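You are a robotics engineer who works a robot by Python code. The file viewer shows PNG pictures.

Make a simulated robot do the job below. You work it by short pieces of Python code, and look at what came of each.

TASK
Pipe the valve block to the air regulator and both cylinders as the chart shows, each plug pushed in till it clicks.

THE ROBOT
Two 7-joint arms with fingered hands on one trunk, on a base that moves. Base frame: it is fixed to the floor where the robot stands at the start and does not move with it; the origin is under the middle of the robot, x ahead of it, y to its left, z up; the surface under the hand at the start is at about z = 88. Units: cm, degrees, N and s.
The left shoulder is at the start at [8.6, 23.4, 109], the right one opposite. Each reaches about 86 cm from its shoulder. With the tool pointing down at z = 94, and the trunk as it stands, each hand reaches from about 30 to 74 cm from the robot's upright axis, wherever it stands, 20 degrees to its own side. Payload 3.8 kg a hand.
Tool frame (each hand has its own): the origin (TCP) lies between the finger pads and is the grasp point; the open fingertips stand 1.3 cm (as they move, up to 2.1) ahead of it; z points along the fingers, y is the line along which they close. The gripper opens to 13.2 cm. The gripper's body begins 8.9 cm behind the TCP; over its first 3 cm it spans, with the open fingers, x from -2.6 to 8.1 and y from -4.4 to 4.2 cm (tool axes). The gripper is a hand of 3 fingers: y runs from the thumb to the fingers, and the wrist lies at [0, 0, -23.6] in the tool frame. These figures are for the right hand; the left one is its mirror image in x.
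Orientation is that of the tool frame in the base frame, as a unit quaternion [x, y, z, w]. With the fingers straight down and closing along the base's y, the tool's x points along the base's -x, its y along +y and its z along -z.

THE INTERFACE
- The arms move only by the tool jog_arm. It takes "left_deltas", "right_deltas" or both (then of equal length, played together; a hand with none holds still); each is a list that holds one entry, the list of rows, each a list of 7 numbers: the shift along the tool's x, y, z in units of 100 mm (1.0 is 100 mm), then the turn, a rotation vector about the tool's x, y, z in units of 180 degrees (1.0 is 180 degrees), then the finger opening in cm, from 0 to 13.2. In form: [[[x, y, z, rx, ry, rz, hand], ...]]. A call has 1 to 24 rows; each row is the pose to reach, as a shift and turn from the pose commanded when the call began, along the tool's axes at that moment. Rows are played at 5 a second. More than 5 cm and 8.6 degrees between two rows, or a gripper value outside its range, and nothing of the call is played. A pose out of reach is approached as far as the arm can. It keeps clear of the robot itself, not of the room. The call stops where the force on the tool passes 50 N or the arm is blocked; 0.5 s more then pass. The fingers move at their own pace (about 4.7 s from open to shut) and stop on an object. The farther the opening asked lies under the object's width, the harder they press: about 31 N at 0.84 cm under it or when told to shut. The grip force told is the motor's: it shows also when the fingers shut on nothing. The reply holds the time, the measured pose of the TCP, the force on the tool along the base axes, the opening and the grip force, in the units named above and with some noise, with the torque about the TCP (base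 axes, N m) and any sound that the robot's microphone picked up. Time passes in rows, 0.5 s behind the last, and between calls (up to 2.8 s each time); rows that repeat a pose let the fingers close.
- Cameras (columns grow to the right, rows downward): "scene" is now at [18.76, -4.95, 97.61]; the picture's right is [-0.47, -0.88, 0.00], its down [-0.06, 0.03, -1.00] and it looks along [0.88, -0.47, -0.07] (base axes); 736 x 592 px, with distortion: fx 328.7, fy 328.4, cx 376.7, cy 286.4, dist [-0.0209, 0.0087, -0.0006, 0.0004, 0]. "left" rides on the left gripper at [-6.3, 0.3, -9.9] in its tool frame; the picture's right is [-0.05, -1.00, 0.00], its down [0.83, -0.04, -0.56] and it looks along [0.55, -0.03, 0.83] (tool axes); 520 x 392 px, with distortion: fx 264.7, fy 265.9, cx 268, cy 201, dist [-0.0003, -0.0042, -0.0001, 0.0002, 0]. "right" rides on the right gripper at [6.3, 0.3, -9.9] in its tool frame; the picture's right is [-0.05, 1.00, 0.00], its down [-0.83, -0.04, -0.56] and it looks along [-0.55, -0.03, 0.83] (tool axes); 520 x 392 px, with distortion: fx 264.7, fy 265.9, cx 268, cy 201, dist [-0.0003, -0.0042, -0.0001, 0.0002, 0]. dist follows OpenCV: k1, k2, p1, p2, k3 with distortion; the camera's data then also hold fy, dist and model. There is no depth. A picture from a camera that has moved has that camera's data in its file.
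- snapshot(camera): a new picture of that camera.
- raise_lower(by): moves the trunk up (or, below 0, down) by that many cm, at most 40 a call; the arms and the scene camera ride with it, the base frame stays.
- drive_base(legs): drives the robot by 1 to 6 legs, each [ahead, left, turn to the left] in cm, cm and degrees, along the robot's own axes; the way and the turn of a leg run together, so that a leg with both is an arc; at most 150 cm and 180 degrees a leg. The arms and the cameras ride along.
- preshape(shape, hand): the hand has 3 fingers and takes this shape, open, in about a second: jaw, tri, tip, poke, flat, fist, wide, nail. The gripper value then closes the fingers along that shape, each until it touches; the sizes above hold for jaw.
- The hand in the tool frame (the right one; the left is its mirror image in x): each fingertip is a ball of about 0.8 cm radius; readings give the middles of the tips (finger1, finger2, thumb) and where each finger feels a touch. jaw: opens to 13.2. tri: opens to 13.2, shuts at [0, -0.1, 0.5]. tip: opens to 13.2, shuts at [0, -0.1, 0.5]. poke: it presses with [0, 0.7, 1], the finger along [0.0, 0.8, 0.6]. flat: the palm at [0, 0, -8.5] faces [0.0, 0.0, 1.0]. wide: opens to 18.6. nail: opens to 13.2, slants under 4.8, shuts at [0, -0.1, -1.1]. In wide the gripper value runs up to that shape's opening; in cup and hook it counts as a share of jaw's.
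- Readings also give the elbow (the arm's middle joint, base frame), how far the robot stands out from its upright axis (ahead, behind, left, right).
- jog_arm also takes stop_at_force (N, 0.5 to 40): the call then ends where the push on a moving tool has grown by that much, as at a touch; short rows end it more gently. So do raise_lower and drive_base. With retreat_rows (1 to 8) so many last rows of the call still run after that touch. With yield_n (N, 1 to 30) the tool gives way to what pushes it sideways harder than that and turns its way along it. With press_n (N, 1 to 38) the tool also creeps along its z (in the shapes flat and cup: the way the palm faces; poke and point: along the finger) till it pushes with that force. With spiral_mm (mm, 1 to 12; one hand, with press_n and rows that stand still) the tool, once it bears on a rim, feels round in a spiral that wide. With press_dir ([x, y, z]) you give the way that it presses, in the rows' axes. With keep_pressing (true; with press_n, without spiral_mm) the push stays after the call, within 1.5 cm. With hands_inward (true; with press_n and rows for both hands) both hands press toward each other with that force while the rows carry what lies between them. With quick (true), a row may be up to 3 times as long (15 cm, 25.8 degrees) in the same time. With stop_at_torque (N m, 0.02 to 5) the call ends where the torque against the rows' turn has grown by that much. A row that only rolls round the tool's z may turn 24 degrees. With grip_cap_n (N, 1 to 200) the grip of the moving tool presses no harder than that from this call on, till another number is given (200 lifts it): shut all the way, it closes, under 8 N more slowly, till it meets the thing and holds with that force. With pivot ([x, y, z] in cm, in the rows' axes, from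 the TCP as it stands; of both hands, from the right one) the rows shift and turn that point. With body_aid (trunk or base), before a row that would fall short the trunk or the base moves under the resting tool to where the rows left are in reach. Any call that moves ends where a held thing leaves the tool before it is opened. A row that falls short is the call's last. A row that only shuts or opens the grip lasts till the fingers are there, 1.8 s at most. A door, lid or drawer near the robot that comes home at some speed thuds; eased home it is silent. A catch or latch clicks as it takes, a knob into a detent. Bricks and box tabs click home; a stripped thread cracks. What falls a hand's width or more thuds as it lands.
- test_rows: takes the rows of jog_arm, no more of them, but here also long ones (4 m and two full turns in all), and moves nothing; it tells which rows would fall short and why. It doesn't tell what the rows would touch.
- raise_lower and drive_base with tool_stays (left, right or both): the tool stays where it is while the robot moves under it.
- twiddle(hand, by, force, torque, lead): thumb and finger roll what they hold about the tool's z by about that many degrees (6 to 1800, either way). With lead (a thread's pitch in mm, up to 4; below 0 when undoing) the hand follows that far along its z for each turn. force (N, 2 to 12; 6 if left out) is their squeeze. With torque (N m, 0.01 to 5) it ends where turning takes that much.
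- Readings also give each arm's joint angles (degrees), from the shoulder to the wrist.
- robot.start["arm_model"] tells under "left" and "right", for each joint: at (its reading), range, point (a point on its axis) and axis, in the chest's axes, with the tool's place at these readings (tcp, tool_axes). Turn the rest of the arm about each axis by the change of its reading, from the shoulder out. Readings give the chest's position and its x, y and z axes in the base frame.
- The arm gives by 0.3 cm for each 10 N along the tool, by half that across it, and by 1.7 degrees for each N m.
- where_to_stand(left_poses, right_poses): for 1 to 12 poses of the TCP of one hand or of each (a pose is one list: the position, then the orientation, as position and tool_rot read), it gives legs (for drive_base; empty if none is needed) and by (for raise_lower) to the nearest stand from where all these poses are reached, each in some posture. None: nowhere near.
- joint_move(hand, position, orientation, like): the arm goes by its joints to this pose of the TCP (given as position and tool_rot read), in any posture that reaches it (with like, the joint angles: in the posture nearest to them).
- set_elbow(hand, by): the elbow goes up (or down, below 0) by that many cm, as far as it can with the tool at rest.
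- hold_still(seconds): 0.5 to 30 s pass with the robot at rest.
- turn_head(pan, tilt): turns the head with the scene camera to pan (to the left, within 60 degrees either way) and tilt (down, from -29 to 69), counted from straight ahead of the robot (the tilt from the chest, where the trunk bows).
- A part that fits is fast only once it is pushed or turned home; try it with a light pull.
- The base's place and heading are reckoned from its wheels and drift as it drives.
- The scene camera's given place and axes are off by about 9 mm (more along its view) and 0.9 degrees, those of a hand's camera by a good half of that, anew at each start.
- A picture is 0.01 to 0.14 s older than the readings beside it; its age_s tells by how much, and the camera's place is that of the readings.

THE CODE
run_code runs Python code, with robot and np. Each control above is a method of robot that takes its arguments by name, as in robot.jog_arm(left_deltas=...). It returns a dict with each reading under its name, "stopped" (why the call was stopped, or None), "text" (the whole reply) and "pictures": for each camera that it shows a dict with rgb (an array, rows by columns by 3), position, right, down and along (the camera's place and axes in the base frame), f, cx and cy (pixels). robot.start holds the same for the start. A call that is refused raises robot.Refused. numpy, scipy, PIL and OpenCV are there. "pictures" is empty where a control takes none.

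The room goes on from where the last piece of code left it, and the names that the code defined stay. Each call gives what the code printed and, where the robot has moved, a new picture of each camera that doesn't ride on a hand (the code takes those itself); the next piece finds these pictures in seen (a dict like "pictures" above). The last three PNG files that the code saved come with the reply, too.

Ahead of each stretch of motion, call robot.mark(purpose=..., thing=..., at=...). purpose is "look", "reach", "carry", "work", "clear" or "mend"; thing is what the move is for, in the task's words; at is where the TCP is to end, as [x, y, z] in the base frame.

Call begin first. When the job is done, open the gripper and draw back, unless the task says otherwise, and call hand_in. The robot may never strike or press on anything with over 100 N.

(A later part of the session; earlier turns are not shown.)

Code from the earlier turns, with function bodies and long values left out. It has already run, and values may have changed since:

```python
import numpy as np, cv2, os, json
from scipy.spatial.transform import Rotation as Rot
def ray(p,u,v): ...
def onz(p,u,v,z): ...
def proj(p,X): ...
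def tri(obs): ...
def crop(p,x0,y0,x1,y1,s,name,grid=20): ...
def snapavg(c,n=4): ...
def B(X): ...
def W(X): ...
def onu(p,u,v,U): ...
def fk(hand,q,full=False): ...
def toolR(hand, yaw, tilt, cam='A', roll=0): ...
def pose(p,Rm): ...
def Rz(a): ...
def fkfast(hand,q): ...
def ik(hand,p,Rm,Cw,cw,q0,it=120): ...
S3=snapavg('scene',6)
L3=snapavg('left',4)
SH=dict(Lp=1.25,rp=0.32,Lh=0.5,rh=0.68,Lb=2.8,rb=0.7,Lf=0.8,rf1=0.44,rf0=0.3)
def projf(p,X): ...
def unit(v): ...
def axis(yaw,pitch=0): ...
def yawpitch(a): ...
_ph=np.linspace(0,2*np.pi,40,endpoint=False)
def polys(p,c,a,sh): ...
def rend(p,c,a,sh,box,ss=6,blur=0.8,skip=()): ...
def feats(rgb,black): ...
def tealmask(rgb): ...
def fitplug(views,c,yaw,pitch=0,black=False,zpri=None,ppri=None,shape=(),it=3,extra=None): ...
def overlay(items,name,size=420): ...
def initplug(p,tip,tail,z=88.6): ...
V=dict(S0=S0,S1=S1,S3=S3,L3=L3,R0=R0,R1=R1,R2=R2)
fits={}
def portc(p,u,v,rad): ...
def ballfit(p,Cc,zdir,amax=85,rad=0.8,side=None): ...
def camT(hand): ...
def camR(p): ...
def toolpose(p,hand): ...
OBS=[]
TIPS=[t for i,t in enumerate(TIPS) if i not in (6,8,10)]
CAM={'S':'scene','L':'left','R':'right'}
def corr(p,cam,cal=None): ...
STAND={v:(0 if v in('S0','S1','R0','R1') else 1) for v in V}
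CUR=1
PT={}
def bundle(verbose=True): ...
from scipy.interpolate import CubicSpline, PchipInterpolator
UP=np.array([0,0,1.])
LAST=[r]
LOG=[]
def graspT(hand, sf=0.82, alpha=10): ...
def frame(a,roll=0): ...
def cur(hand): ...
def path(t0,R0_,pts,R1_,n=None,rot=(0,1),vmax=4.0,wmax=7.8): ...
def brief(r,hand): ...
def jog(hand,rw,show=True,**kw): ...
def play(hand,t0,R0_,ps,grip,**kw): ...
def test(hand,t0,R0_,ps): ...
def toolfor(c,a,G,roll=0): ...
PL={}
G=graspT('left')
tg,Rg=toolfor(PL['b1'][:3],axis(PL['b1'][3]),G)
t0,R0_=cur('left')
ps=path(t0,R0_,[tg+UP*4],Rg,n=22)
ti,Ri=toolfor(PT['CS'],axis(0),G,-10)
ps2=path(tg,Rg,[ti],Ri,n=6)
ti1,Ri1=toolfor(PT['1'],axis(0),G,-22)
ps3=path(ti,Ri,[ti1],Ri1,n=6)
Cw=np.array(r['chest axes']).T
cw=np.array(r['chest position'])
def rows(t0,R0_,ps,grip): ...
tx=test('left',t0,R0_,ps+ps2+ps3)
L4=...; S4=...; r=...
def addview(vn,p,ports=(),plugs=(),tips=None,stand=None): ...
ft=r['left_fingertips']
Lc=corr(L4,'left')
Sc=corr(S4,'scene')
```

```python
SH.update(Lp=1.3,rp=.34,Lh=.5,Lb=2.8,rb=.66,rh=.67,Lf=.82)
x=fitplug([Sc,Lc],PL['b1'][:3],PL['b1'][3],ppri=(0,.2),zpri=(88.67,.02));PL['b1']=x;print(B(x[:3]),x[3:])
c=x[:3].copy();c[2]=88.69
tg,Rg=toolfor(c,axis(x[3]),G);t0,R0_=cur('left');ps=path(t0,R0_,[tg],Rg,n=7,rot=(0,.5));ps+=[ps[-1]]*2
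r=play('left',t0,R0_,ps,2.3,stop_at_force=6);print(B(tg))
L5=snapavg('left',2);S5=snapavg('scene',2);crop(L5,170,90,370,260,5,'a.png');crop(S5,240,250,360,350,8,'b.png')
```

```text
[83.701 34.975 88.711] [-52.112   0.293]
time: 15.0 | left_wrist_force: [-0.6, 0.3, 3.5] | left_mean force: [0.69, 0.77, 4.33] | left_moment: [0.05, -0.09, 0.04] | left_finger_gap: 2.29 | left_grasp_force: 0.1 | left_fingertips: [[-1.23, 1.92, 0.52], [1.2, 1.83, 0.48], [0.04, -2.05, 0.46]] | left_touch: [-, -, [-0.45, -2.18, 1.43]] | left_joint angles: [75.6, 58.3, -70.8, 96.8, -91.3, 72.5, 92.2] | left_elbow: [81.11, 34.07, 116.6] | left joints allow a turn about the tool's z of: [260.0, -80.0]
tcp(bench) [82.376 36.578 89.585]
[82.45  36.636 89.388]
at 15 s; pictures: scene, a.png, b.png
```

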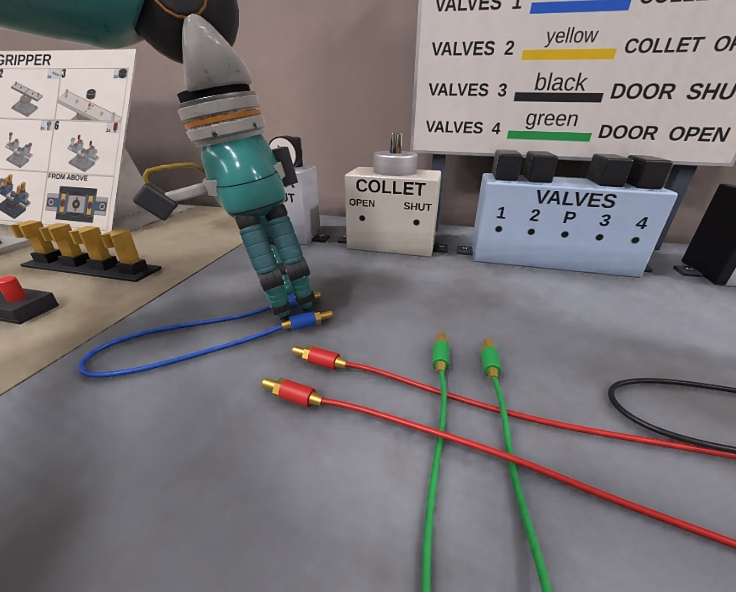

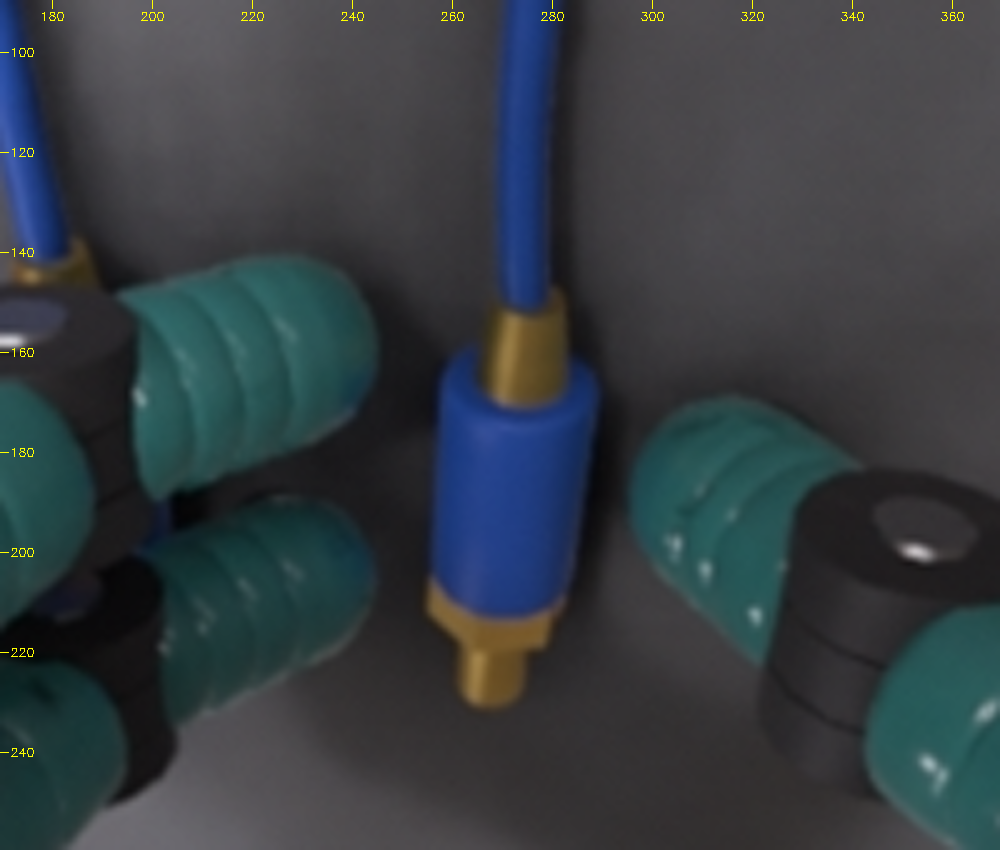

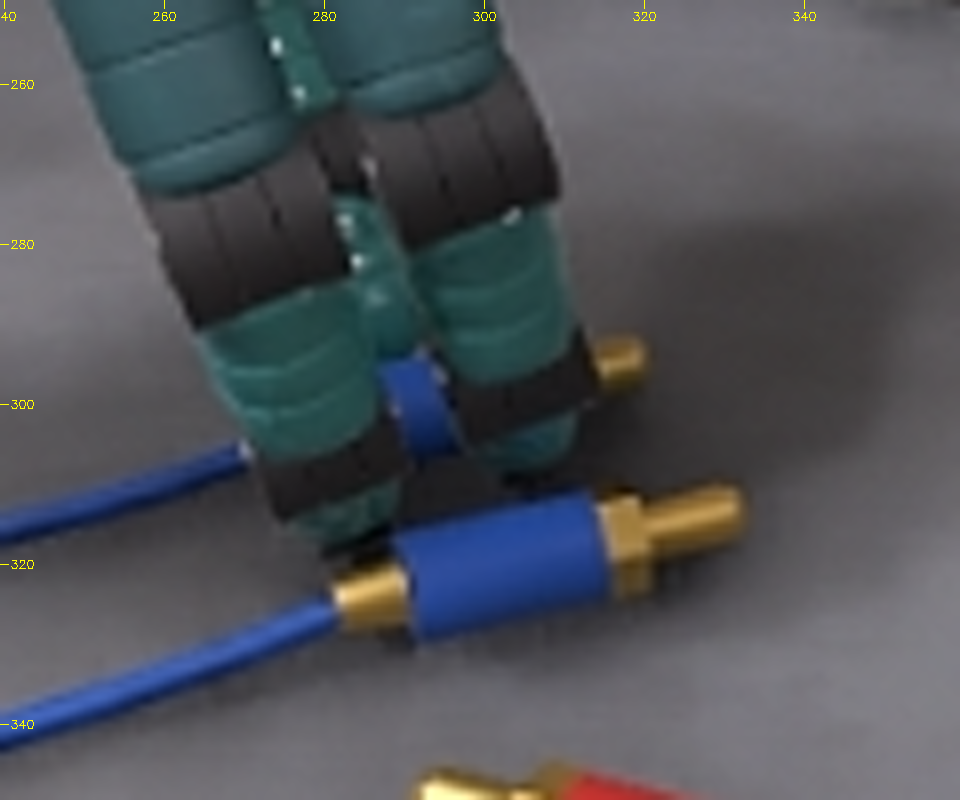

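```python
r=jog('left',[[0,0,0,0,0,0,0.3]]*3)
L6=snapavg('left',3);S6=snapavg('scene',2);crop(L6,170,90,370,260,5,'a.png');crop(S6,240,250,360,350,8,'b.png')
```

```text
time: 16.6 | left_wrist_force: [0.2, -0.1, 3.5] | left_mean force: [1.35, 0.69, 4.25] | left_moment: [0.01, 0.02, 0.0] | left_finger_gap: 0.89 | left_grasp_force: 4.6 | left_fingertips: [[-1.23, 0.98, 0.51], [1.21, 0.99, 0.48], [-0.03, -1.4, 0.42]] | left_touch: [[-1.1, 0.61, 0.9], [1.14, 0.37, 0.78], [-0.07, -0.89, 0.75]] | left_joint angles: [75.6, 58.3, -70.8, 96.7, -91.3, 72.4, 92.1] | left_elbow: [81.69, 33.92, 116.59] | left joints allow a turn about the tool's z of: [260.0, -80.0]
tcp(bench) [82.404 36.571 89.54 ]
at 17 s; pictures: scene, a.png, b.png
```

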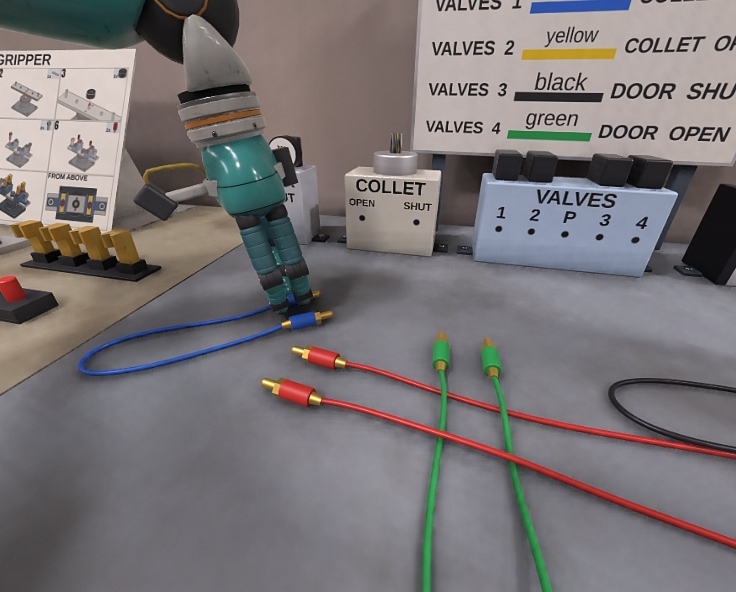

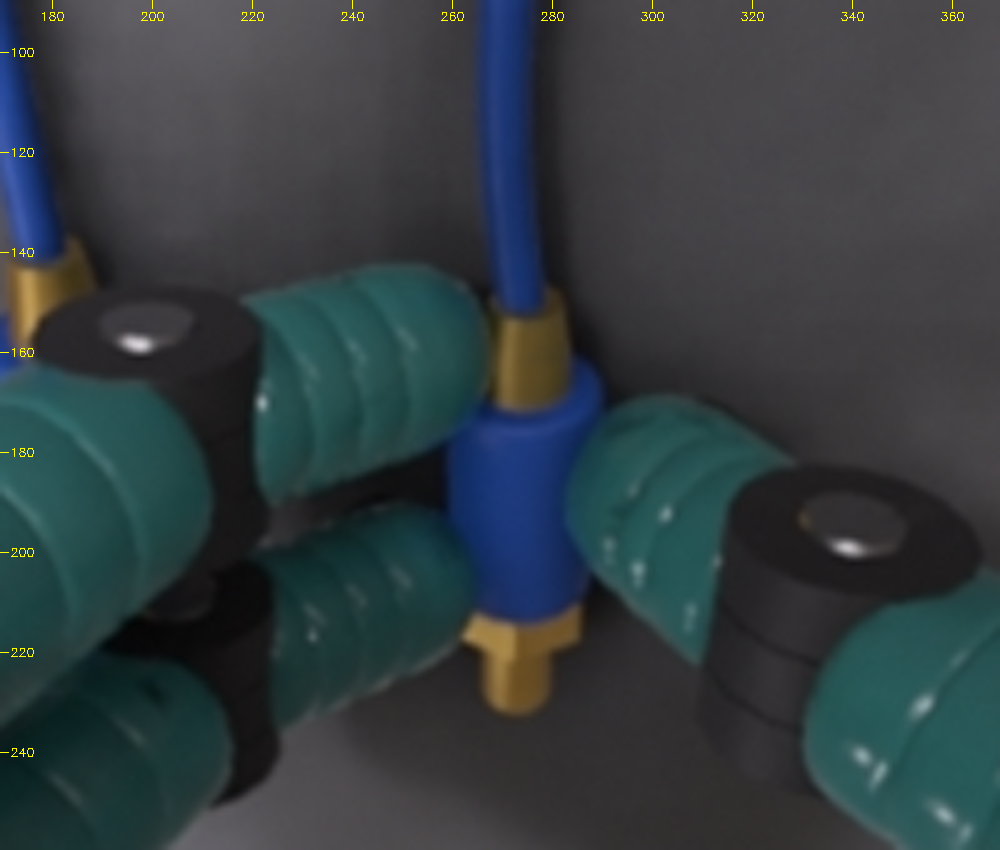

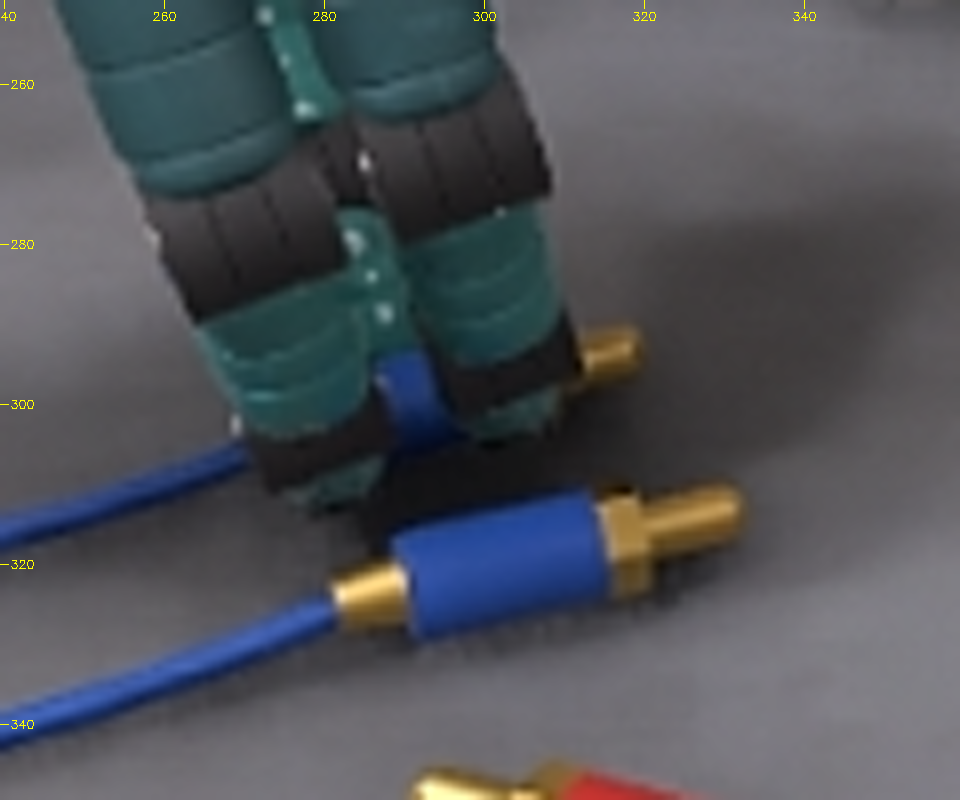

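```python
r=robot.hold_still(seconds=0.5);brief(r,'left')
L6=snapavg('left',3);S6=snapavg('scene',3)
Lc=corr(L6,'left');Sc=corr(S6,'scene')
x=fitplug([Lc],PL['b1'][:3],PL['b1'][3],ppri=(0,.2),zpri=(88.67,.01));t,Rm=toolpose(L6,'left')
print(B(x[:3]),x[3:],'in tool: shoulder',Rm.T@(x[:3]-t),'axis',Rm.T@axis(*x[3:5]))
overlay([(Lc,x),(Sc,x)],'b.png',600)
```

```text
time: 17.1 | left_wrist_force: [0.8, 0.0, 3.7] | left_mean force: [1.01, 0.07, 3.53] | left_moment: [0.05, 0.0, 0.01] | left_finger_gap: 0.89 | left_grasp_force: 5.3 | left_fingertips: [[-1.23, 0.98, 0.51], [1.21, 0.99, 0.48], [-0.03, -1.4, 0.42]] | left_touch: [[-1.09, 0.55, 0.93], [1.04, 0.42, 0.85], [-0.09, -0.98, 0.79]] | left_joint angles: [75.6, 58.3, -70.8, 96.7, -91.3, 72.4, 92.1] | left_elbow: [81.69, 33.92, 116.59]
[83.792 35.065 88.688] [-48.164   0.3  ] in tool: shoulder [ 1.86  -0.219  1.19 ] axis [ 0.984 -0.062  0.168]
at 17 s; pictures: scene, b.png
```

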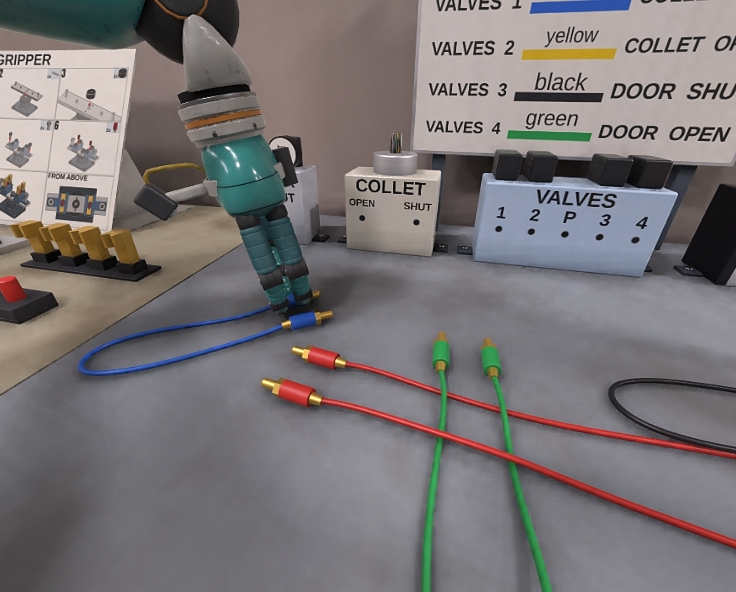

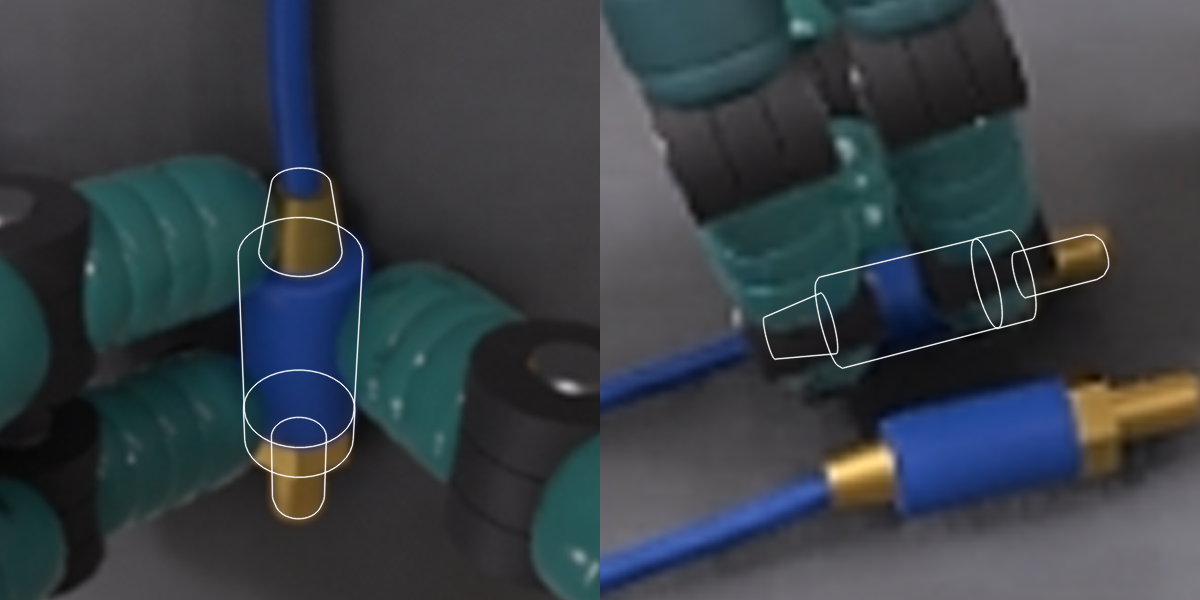

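```python
r=jog('left',[[0,0,0,0,0,0,0.0]]*2,grip_cap_n=25)
L7=snapavg('left',3);crop(L7,170,90,370,260,5,'a.png')
def intool(p,hand,u,v,xp):
    t,Rm=toolpose(p,hand);o,d=ray(corr(p,hand),u,v);o=Rm.T@(o-t);d=Rm.T@d;return o+d*(xp-o[0])/d[0]
print('thumb DIP,PIP at 2.3',intool(L4,'left',354,195.5,-.9),intool(L4,'left',452,251.5,-1.05))
print('finger DIP,PIP at 2.3',intool(L4,'left',173,154.5,-2.0),intool(L4,'left',87,203.5,-2.15))
print('thumb open',intool(L3,'left',469,203,-.9),intool(L3,'left',497,266,-1.05))
```

```text
time: 17.7 | left_wrist_force: [0.7, -0.7, 3.7] | left_mean force: [0.96, 0.73, 3.62] | left_moment: [0.02, -0.02, 0.0] | left_finger_gap: 0.89 | left_grasp_force: 4.5 | left_fingertips: [[-1.23, 0.98, 0.51], [1.21, 0.99, 0.48], [-0.03, -1.4, 0.42]] | left_touch: [[-1.14, 0.59, 0.98], [1.1, 0.45, 0.76], [-0.13, -0.96, 0.77]] | left_joint angles: [75.6, 58.3, -70.8, 96.7, -91.3, 72.4, 92.1] | left_elbow: [81.69, 33.92, 116.59] | left joints allow a turn about the tool's z of: [260.0, -80.0]
tcp(bench) [82.402 36.569 89.54 ]
thumb DIP,PIP at 2.3 [-0.9   -2.971 -1.403] [-1.05  -4.875 -4.318]
finger DIP,PIP at 2.3 [-2.     3.568 -1.044] [-2.15   4.624 -4.352]
thumb open [-0.9   -7.221 -1.549] [-1.05  -5.806 -4.799]
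at 18 s; pictures: scene, a.png
```

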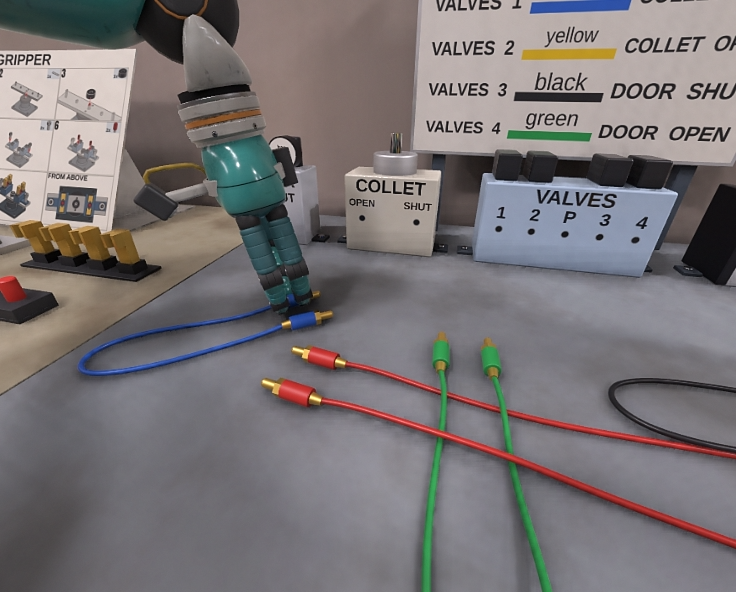

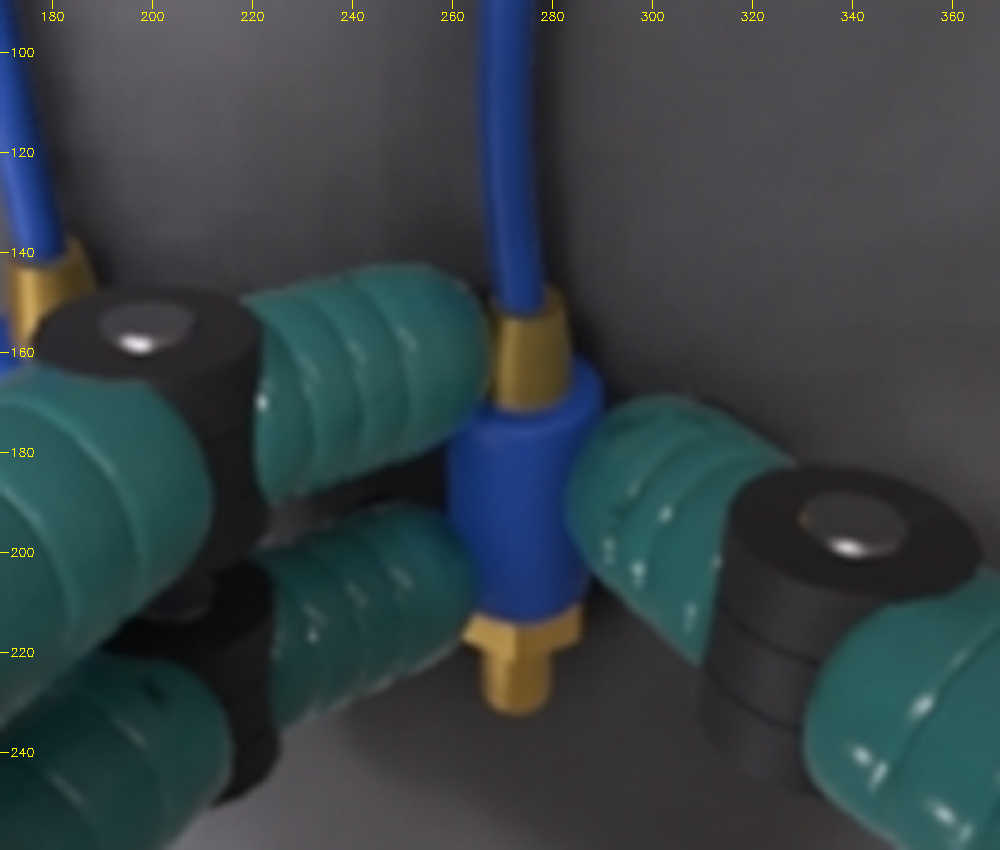

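```python
ti,Ri=toolfor(PT['CS'],axis(0),G,-8)
robot.mark(purpose="carry",thing="blue hose's first plug to COLLET SHUT",at=ti.tolist())
t0,R0_=cur('left');r=play('left',t0,R0_,path(t0,R0_,[t0+UP*1.7],R0_,n=3),0.0)
L7=snapavg('left',3);S7=snapavg('scene',3);crop(L7,170,90,370,260,5,'a.png');crop(S7,240,240,360,340,8,'b.png')
```

```text
time: 18.6 | left_wrist_force: [-0.5, 0.4, -0.6] | left_moment: [0.01, -0.03, 0.01] | left_finger_gap: 0.81 | left_grasp_force: 4.4 | left_fingertips: [[-1.23, 0.98, 0.51], [1.21, 0.99, 0.48], [0.0, -1.31, 0.4]] | left_touch: [[-0.83, 0.52, 0.69], [1.04, 0.35, 0.79], [0.07, -0.72, 0.74]] | left_joint angles: [76.8, 59.1, -70.0, 97.4, -90.0, 73.9, 92.4] | left_elbow: [81.46, 34.08, 117.42] | left joints allow a turn about the tool's z of: [260.0, -80.0]
tcp(bench) [82.477 36.562 91.06 ]
at 19 s; pictures: scene, a.png, b.png
```

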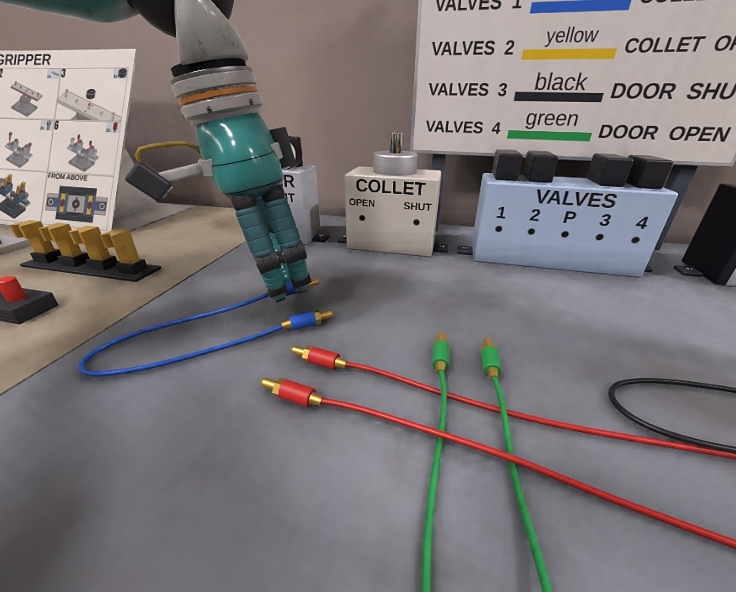

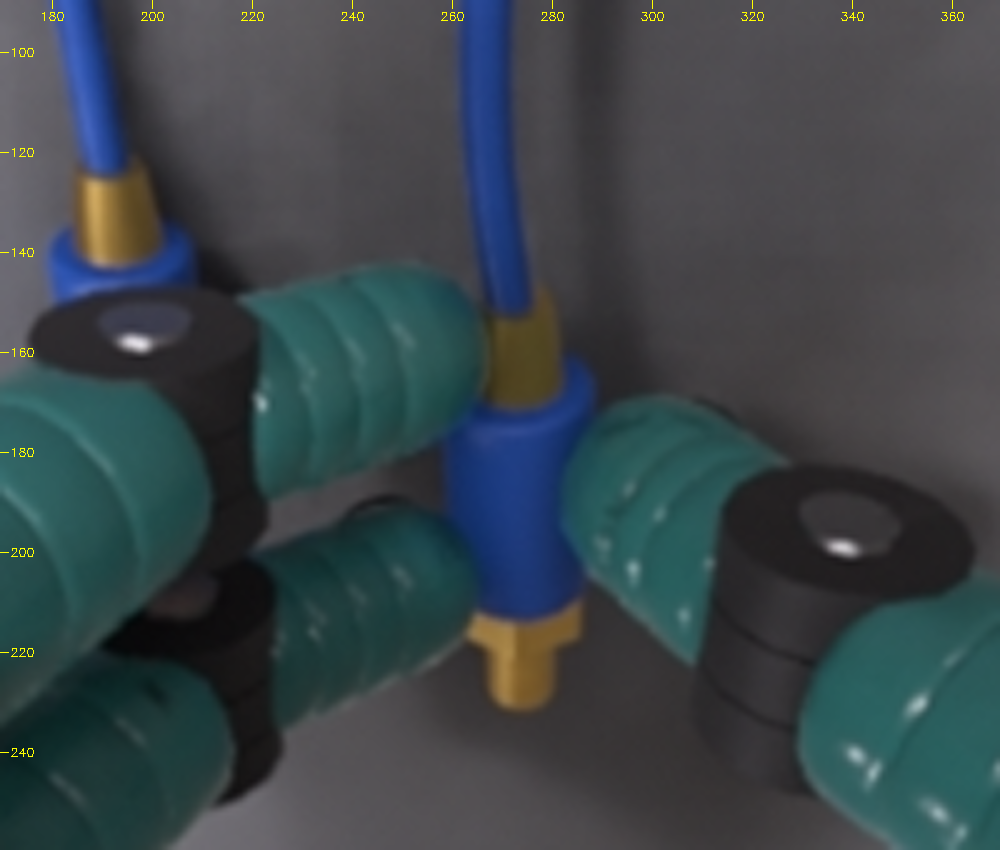

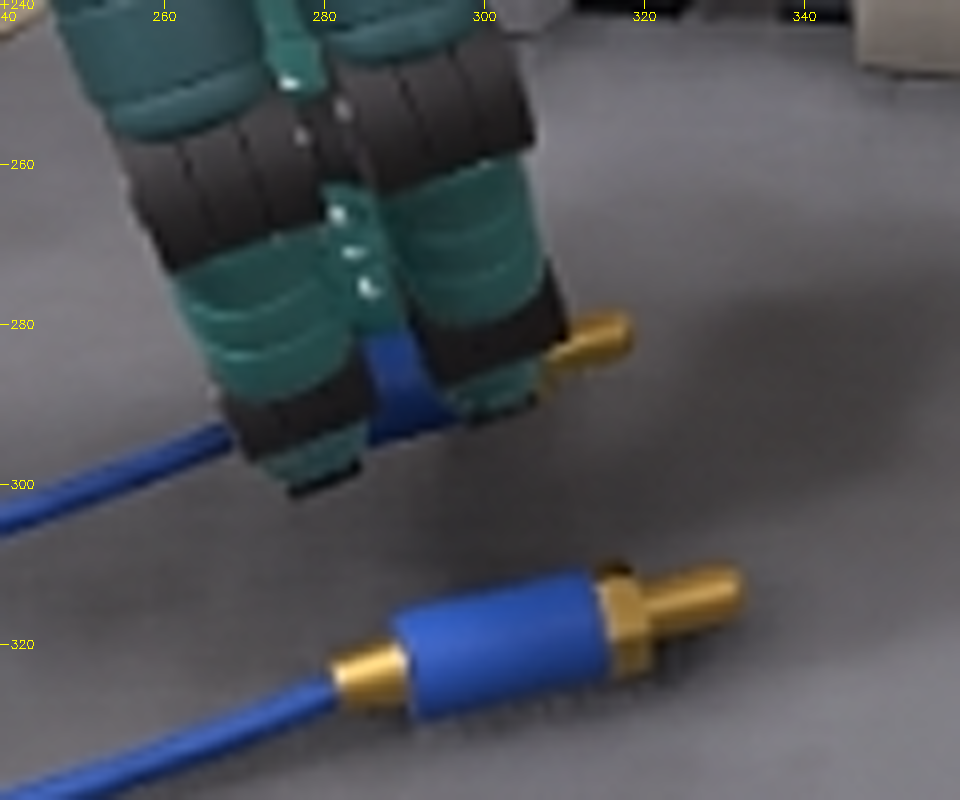

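```python
def fmask(pc,t,Rm,ft,grow=0.0):
    m=np.zeros(pc['rgb'].shape[:2],np.uint8)
    for i,f in enumerate(np.array(ft)):
        dip=f+(np.array([0,1.6,-1.5]) if i<2 else np.array([0,-1.05,-1.8]));pip=f+(np.array([0,2.9,-4.8]) if i<2 else np.array([0,-3.1,-4.7]));f0=f+unit(dip-f)*.05
        r0=(.76 if i<2 else .86)+grow
        for A,Bq,ra,rb in [(f0,dip,r0,r0+.08),(dip,pip,r0+.25,r0+.35)]:
            for s in np.linspace(0,1,8):
                X=t+Rm@(A+(Bq-A)*s);d=unit(X-pc['position']);e1=unit(np.cross(d,[.3,.1,1]));e2=np.cross(d,e1)
                uv=projf(pc,X+(ra+(rb-ra)*s)*(np.outer(np.cos(_ph),e1)+np.outer(np.sin(_ph),e2)))
                cv2.fillConvexPoly(m,np.round(uv*16).astype(np.int32),1,8,4)
    q=dict(pc);q['mask']=m>0;return q
HELD={}
def look(hand,n=3):
    H=snapavg(hand,n);S=snapavg('scene',n);t,Rm=toolpose(H,hand);ft=LAST[0][hand+'_fingertips']
    return fmask(corr(H,hand),t,Rm,ft),fmask(corr(S,'scene'),t,Rm,ft,.15),t,Rm,H,S
def inview(p,X,m=30):
    if (X-p['position'])@p['along']<3: return False
    u,v=projf(p,X)[0];return m<u<p['rgb'].shape[1]-m and m<v<p['rgb'].shape[0]-m
def fitheld(hand,black=False,scene=True,name='b.png',ps=2.0):
    Hc,Sc,t,Rm,H,S=look(hand);c0,a0=HELD[hand];c=t+Rm@c0;a=Rm@a0;yw,pt=yawpitch(a);z0=(c0-a0*1.9)[2]
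    vs=[Hc]+([Sc] if scene and inview(Sc,c) else [])
    x=fitplug(vs,c,yw,pt,black=black,ppri=(pt,ps/4),extra=lambda c,a:[((Rm.T@(c-a*1.9-t))[2]-z0)/.008])
    HELD[hand]=(Rm.T@(x[:3]-t),Rm.T@axis(x[3],x[4]));print('held: shoulder',B(x[:3]),'yaw,pitch',x[3:5],'in tool',*HELD[hand])
    overlay([(Hc,x)]+([(Sc,x)] if inview(Sc,c) else []),name,600);return x,H,S
HELD['left']=(np.array([1.86,-.3,1.19]),unit([.984,-.1,.168]))
x,H,S=fitheld('left')
NY=0.15;NA=axis(NY)
def heldpose(hand,cw_,aw,Rnom):
    # tool pose that puts the held plug's shoulder at cw_ with its axis along aw, nearest to Rnom
    c0,a0=HELD[hand];a=Rnom@a0;v=np.cross(a,aw);Rm=Rot.from_rotvec(v/max(1e-9,np.linalg.norm(v))*np.arctan2(np.linalg.norm(v),a@aw)).as_matrix()@Rnom
    return cw_-Rm@c0,Rm
t1,R1_=heldpose('left',PT['CS']-NA*2.5,NA,Ri);t0,R0_=cur('left')
mid=(t0+t1)/2;mid[2]=t1[2]-.3;mid=W(B(mid)+[-1,-1.5,0])
ps=path(t0,R0_,[mid,t1],R1_,n=14,rot=(0,.9));print(B(t1),test('left',t0,R0_,ps+[(t1+NA*3,R1_)]))
```

```text
held: shoulder [83.869 35.092 90.201] yaw,pitch [-46.312   0.07 ] in tool [ 1.836 -0.239  1.187] [ 0.981 -0.093  0.168]
[94.632 25.595 93.89 ] every row is in reach
left fingertips at the last pose, as now bent (base frame): [[98.2, -15.4, 93.4], [100.3, -16.5, 93.8], [100.4, -13.9, 93.2]]
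at 19 s; pictures: scene, b.png
```

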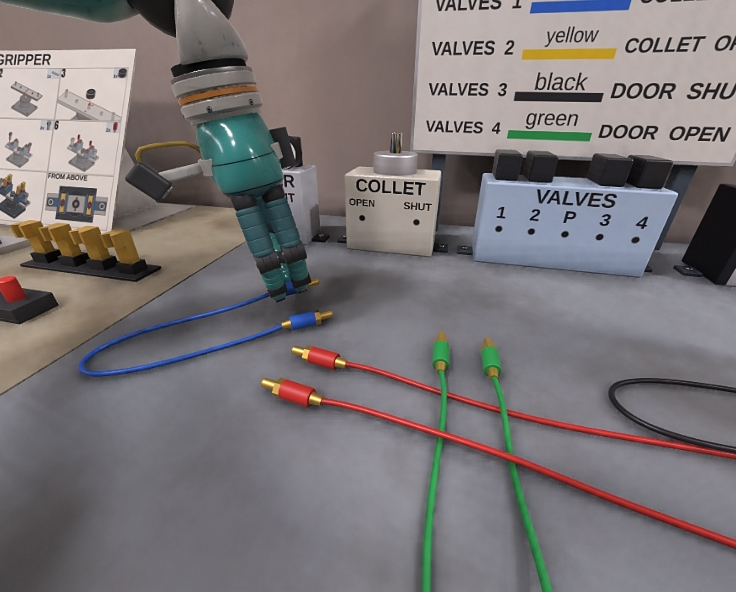

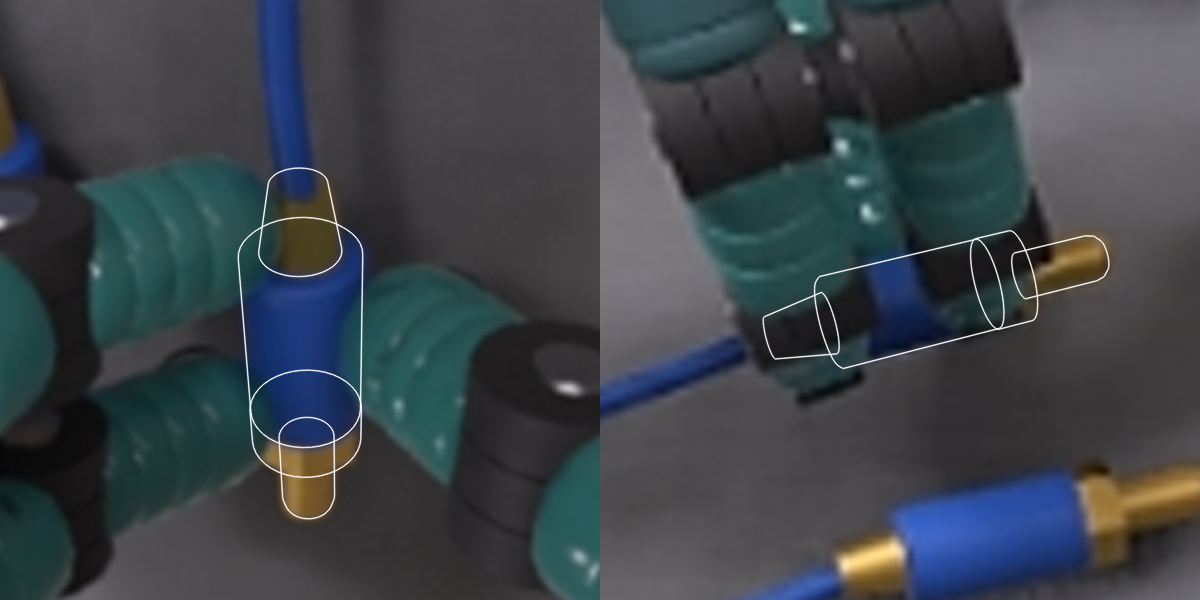

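```python
r=play('left',t0,R0_,ps,0.0)
x,H,S=fitheld('left');crop(H,150,80,390,330,4,'a.png');print(B(PT['CS']))
```

```text
time: 21.9 | left_wrist_force: [-0.3, -0.9, -0.2] | left_moment: [-0.03, 0.03, 0.0] | left_finger_gap: 0.81 | left_grasp_force: 4.9 | left_fingertips: [[-1.23, 0.98, 0.51], [1.21, 0.99, 0.48], [0.0, -1.31, 0.4]] | left_touch: [[-0.75, 0.55, 0.7], [1.04, 0.41, 0.82], [0.07, -0.76, 0.7]] | left_joint angles: [86.6, 34.5, -69.2, 63.3, -92.8, 73.4, 131.1] | left_elbow: [81.84, 19.5, 117.33] | left joints allow a turn about the tool's z of: [300.0, -40.0]
tcp(bench) [94.432 25.443 93.835]
held: shoulder [96.475 25.3   92.962] yaw,pitch [-0.607 -0.342] in tool [ 1.852 -0.234  1.213] [ 0.98  -0.088  0.176]
[99.156 25.481 93.038]
at 22 s; pictures: scene, b.png, a.png
```

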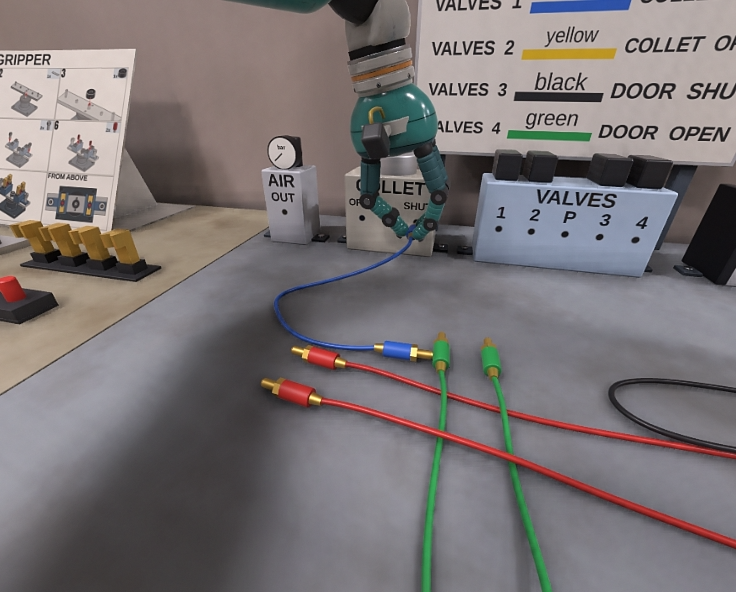

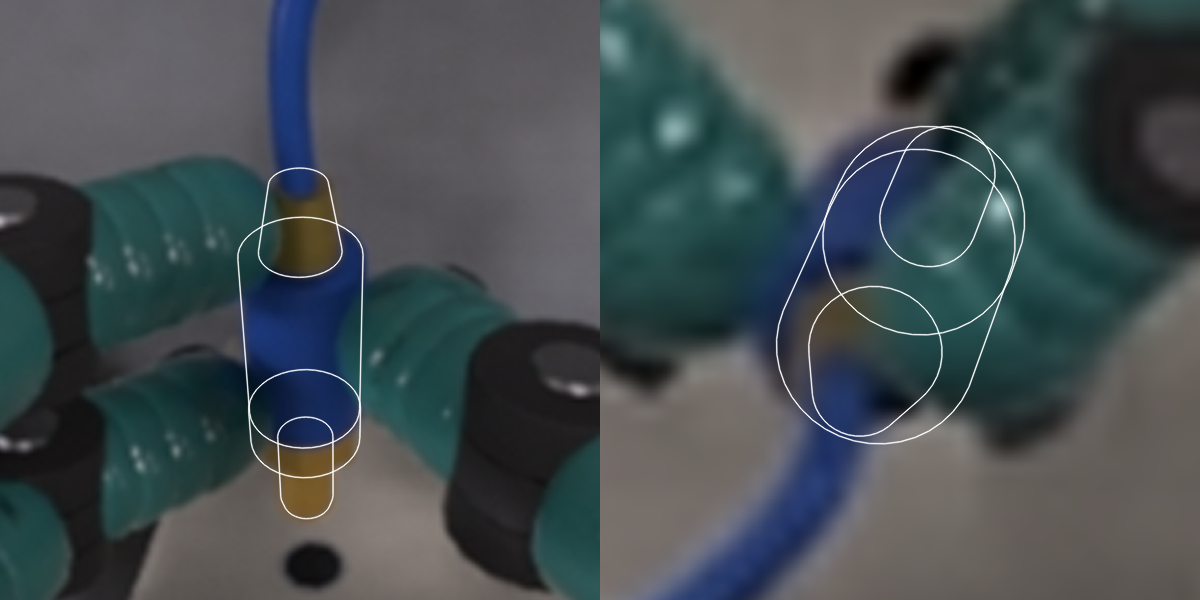

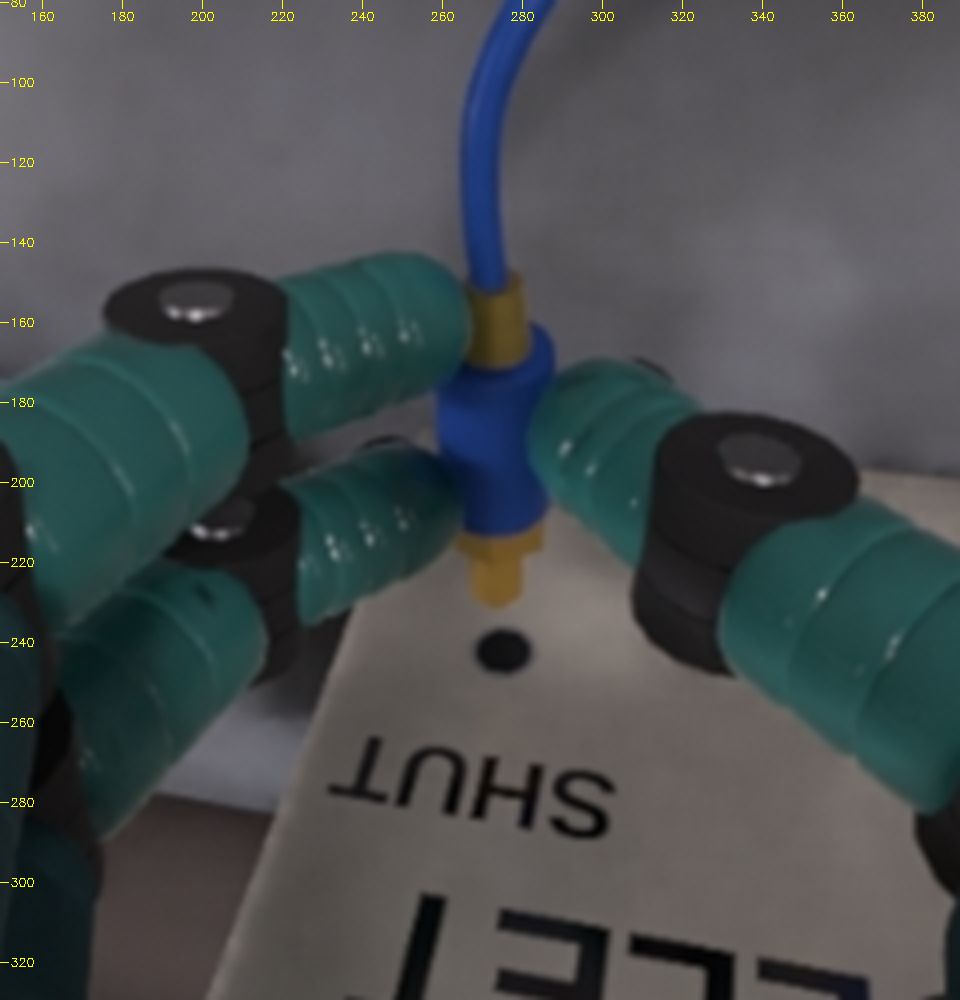

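```python
x,H,S=fitheld('left',scene=False);print(B(toolpose(H,'left')[0]))
addview('L8',H,['CS']);bundle()
pc=corr(H,'left');print(onu(pc,*OBS[-1][2],B(PT['CS'])[0]))
print(S['position'],S3['position'],S['along'],S3['along'])
```

```text
held: shoulder [96.479 25.299 92.951] yaw,pitch [-0.604 -0.46 ] in tool [ 1.854 -0.236  1.225] [ 0.98  -0.088  0.178]
[94.432 25.443 93.835]
L8 CS d -2.4 -2.7 r 6.2; 
S0 rms 0.06 max 0.15 DS | S1 rms 0.19 max 0.73 b2 | S3 rms 0.11 max 0.36 CS | R1 rms 0.2 max 0.74 y1 | R2 rms 0.12 max 0.27 3 | L3 rms 0.16 max 0.38 r2 | R0 rms 0.54 max 0.85 y1 | L4 rms 0.28 max 0.97 CS | L8 rms 0.78 max 0.95 CS | tip L3 [ 0.7 -1. ] tip L3 [-1.2  1.5] tip L3 [-2.8 -2.1] tip R2 [1.2 0.6] tip R2 [-0.5  1.7] tip R2 [-0.1 -0. ] tip S3 [-0.1  0.2] tip S0 [0.2 0.9] tip S1 [-1.1  0.4] tip S0 [-0.7  0. ] tip S1 [-1.  -0.2] tip L4 [-0.8 -1.1] tip L4 [0.  0.1] 
scene [ 0.28  -0.456  1.052  0.633  0.152  1.051  0.005] [0.063 0.04  0.09  0.042 0.083 0.024 0.191]
left [-0.123  0.084  0.386  0.022 -0.072 -0.018  0.269] [0.037 0.031 0.063 0.076 0.088 0.092 0.314]
right [-0.057  0.145  0.532 -0.24  -0.353  0.235 -0.422] [0.039 0.03  0.054 0.069 0.093 0.063 0.268]
plug z, port z, face u, face yaw [88.648 93.039 99.148 -0.19 ] [0.033 0.038 0.048 0.079] odo [1.042 0.456 0.253]
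{'1': [99.14, 14.72, 93.04], '2': [99.15, 10.72, 93.03], '3': [99.18, 2.71, 93.04], '4': [99.19, -1.31, 93.04], 'AIR': [99.04, 44.68, 93.04], 'CO': [99.07, 33.01, 93.04], 'CS': [99.08, 25.39, 93.03], 'DO': [99.23, -15.33, 93.04], 'DS': [99.28, -31.4, 93.04], 'P': [99.16, 6.71, 93.04], 'b1': [82.89, 36.08, 88.64], 'b2': [79.76, 33.64, 88.65], 'g1': [77.92, 16.69, 88.65], 'g2': [77.78, 20.69, 88.65], 'k1': [75.02, -23.78, 88.65], 'k2': [79.03, -23.75, 88.64], 'r1': [75.05, 30.18, 88.65], 'r2': [71.08, 30.72, 88.64], 'y1': [60.13, -9.27, 88.65], 'y2': [64.15, -9.21, 88.65]}
[99.076 25.345 92.974]
[ 58.66  -1.6  106.67] [ 58.66  -1.6  106.67] [ 0.865 -0.176 -0.469] [ 0.865 -0.176 -0.469]
at 22 s; pictures: b.png
```

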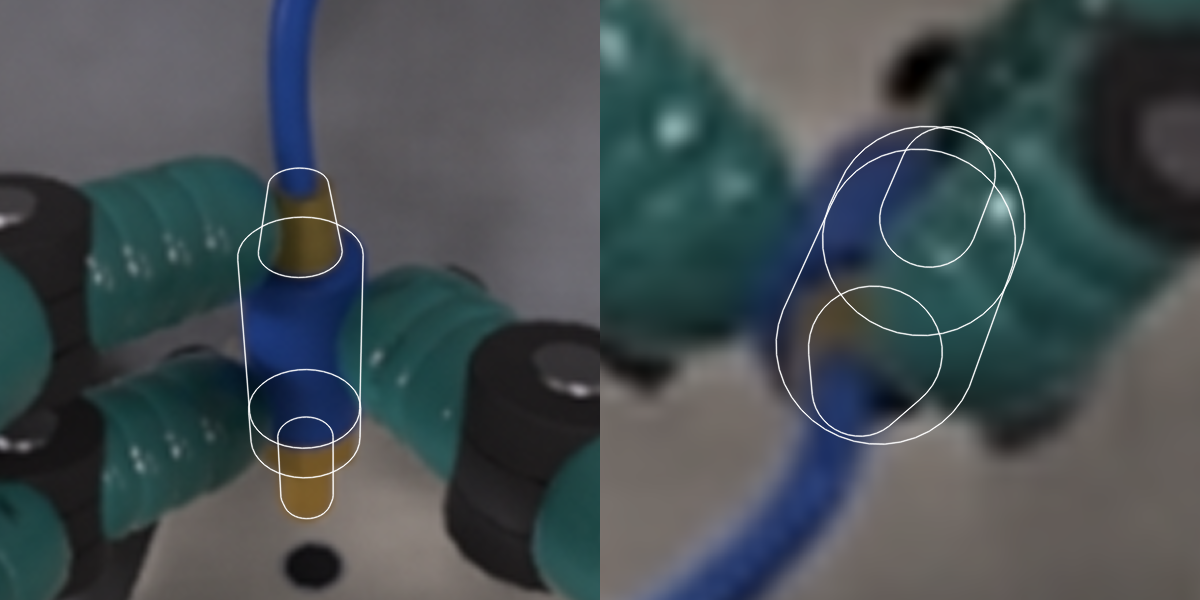

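```python
for h,t,Rm,rr in LOG: print(rr['time'],B(t),B(rr[h+'_position'])-B(t),Rot.from_matrix(Rot.from_quat(rr[h+'_tool_rot']).as_matrix()@Rm.T).as_rotvec(degrees=True),
   B(np.array(rr['chest axes']).T@fk(h,rr[h+'_joint angles'])[0]+rr['chest position'])-B(t),rr['chest position'],list(rr['pictures']))
print(rr['left_tool_rot'],rr['left_position'])
print(B(cur('left')[0]),Rot.from_matrix(R1_@cur('left')[1].T).as_rotvec(degrees=True))
for k in ['AIR','1','2','P','3','4']:
    o=[o for o in OBS if o[0]=='S3' and o[1]==k][0];print(k,np.array(portc(S,*o[2],6)[:2])-o[2])
```

```text
12.8 [82.474 36.694 93.355] [0.152 0.025 0.035] [ 0.071  0.017 -0.08 ] [ 0.093 -0.007  0.106] [36.97, 5.44, 118.39] []
15.0 [82.376 36.578 89.585] [0.155 0.035 0.085] [ 0.023 -0.022 -0.08 ] [ 0.085 -0.069  0.039] [36.94, 5.45, 118.4] []
16.6 [82.404 36.571 89.54 ] [0.157 0.022 0.08 ] [-0.032  0.033  0.028] [ 0.132 -0.059  0.052] [36.95, 5.44, 118.39] []
17.7 [82.402 36.569 89.54 ] [0.158 0.024 0.08 ] [-0.025  0.015  0.026] [ 0.131 -0.046  0.055] [36.95, 5.45, 118.39] []
18.6 [82.477 36.562 91.06 ] [-0.091  0.109  0.05 ] [-0.031  0.065  0.009] [-0.004 -0.006  0.115] [36.97, 5.44, 118.39] []
21.9 [94.432 25.443 93.835] [0.034 0.075 0.085] [-0.017  0.01  -0.059] [0.061 0.002 0.086] [36.96, 5.44, 118.39] []
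[0.961, -0.238, 0.066, 0.121] [96.88, -13.76, 93.92]
[94.432 25.443 93.835] [-0.129  0.087  0.384]
AIR [-0.039  0.006]
1 [-0.059 -0.012]
2 [-0.021 -0.024]
P [-0.036 -0.024]
3 [-0.033 -0.018]
4 [-0.033 -0.023]
at 22 s; pictures: none, as the robot has not moved
```

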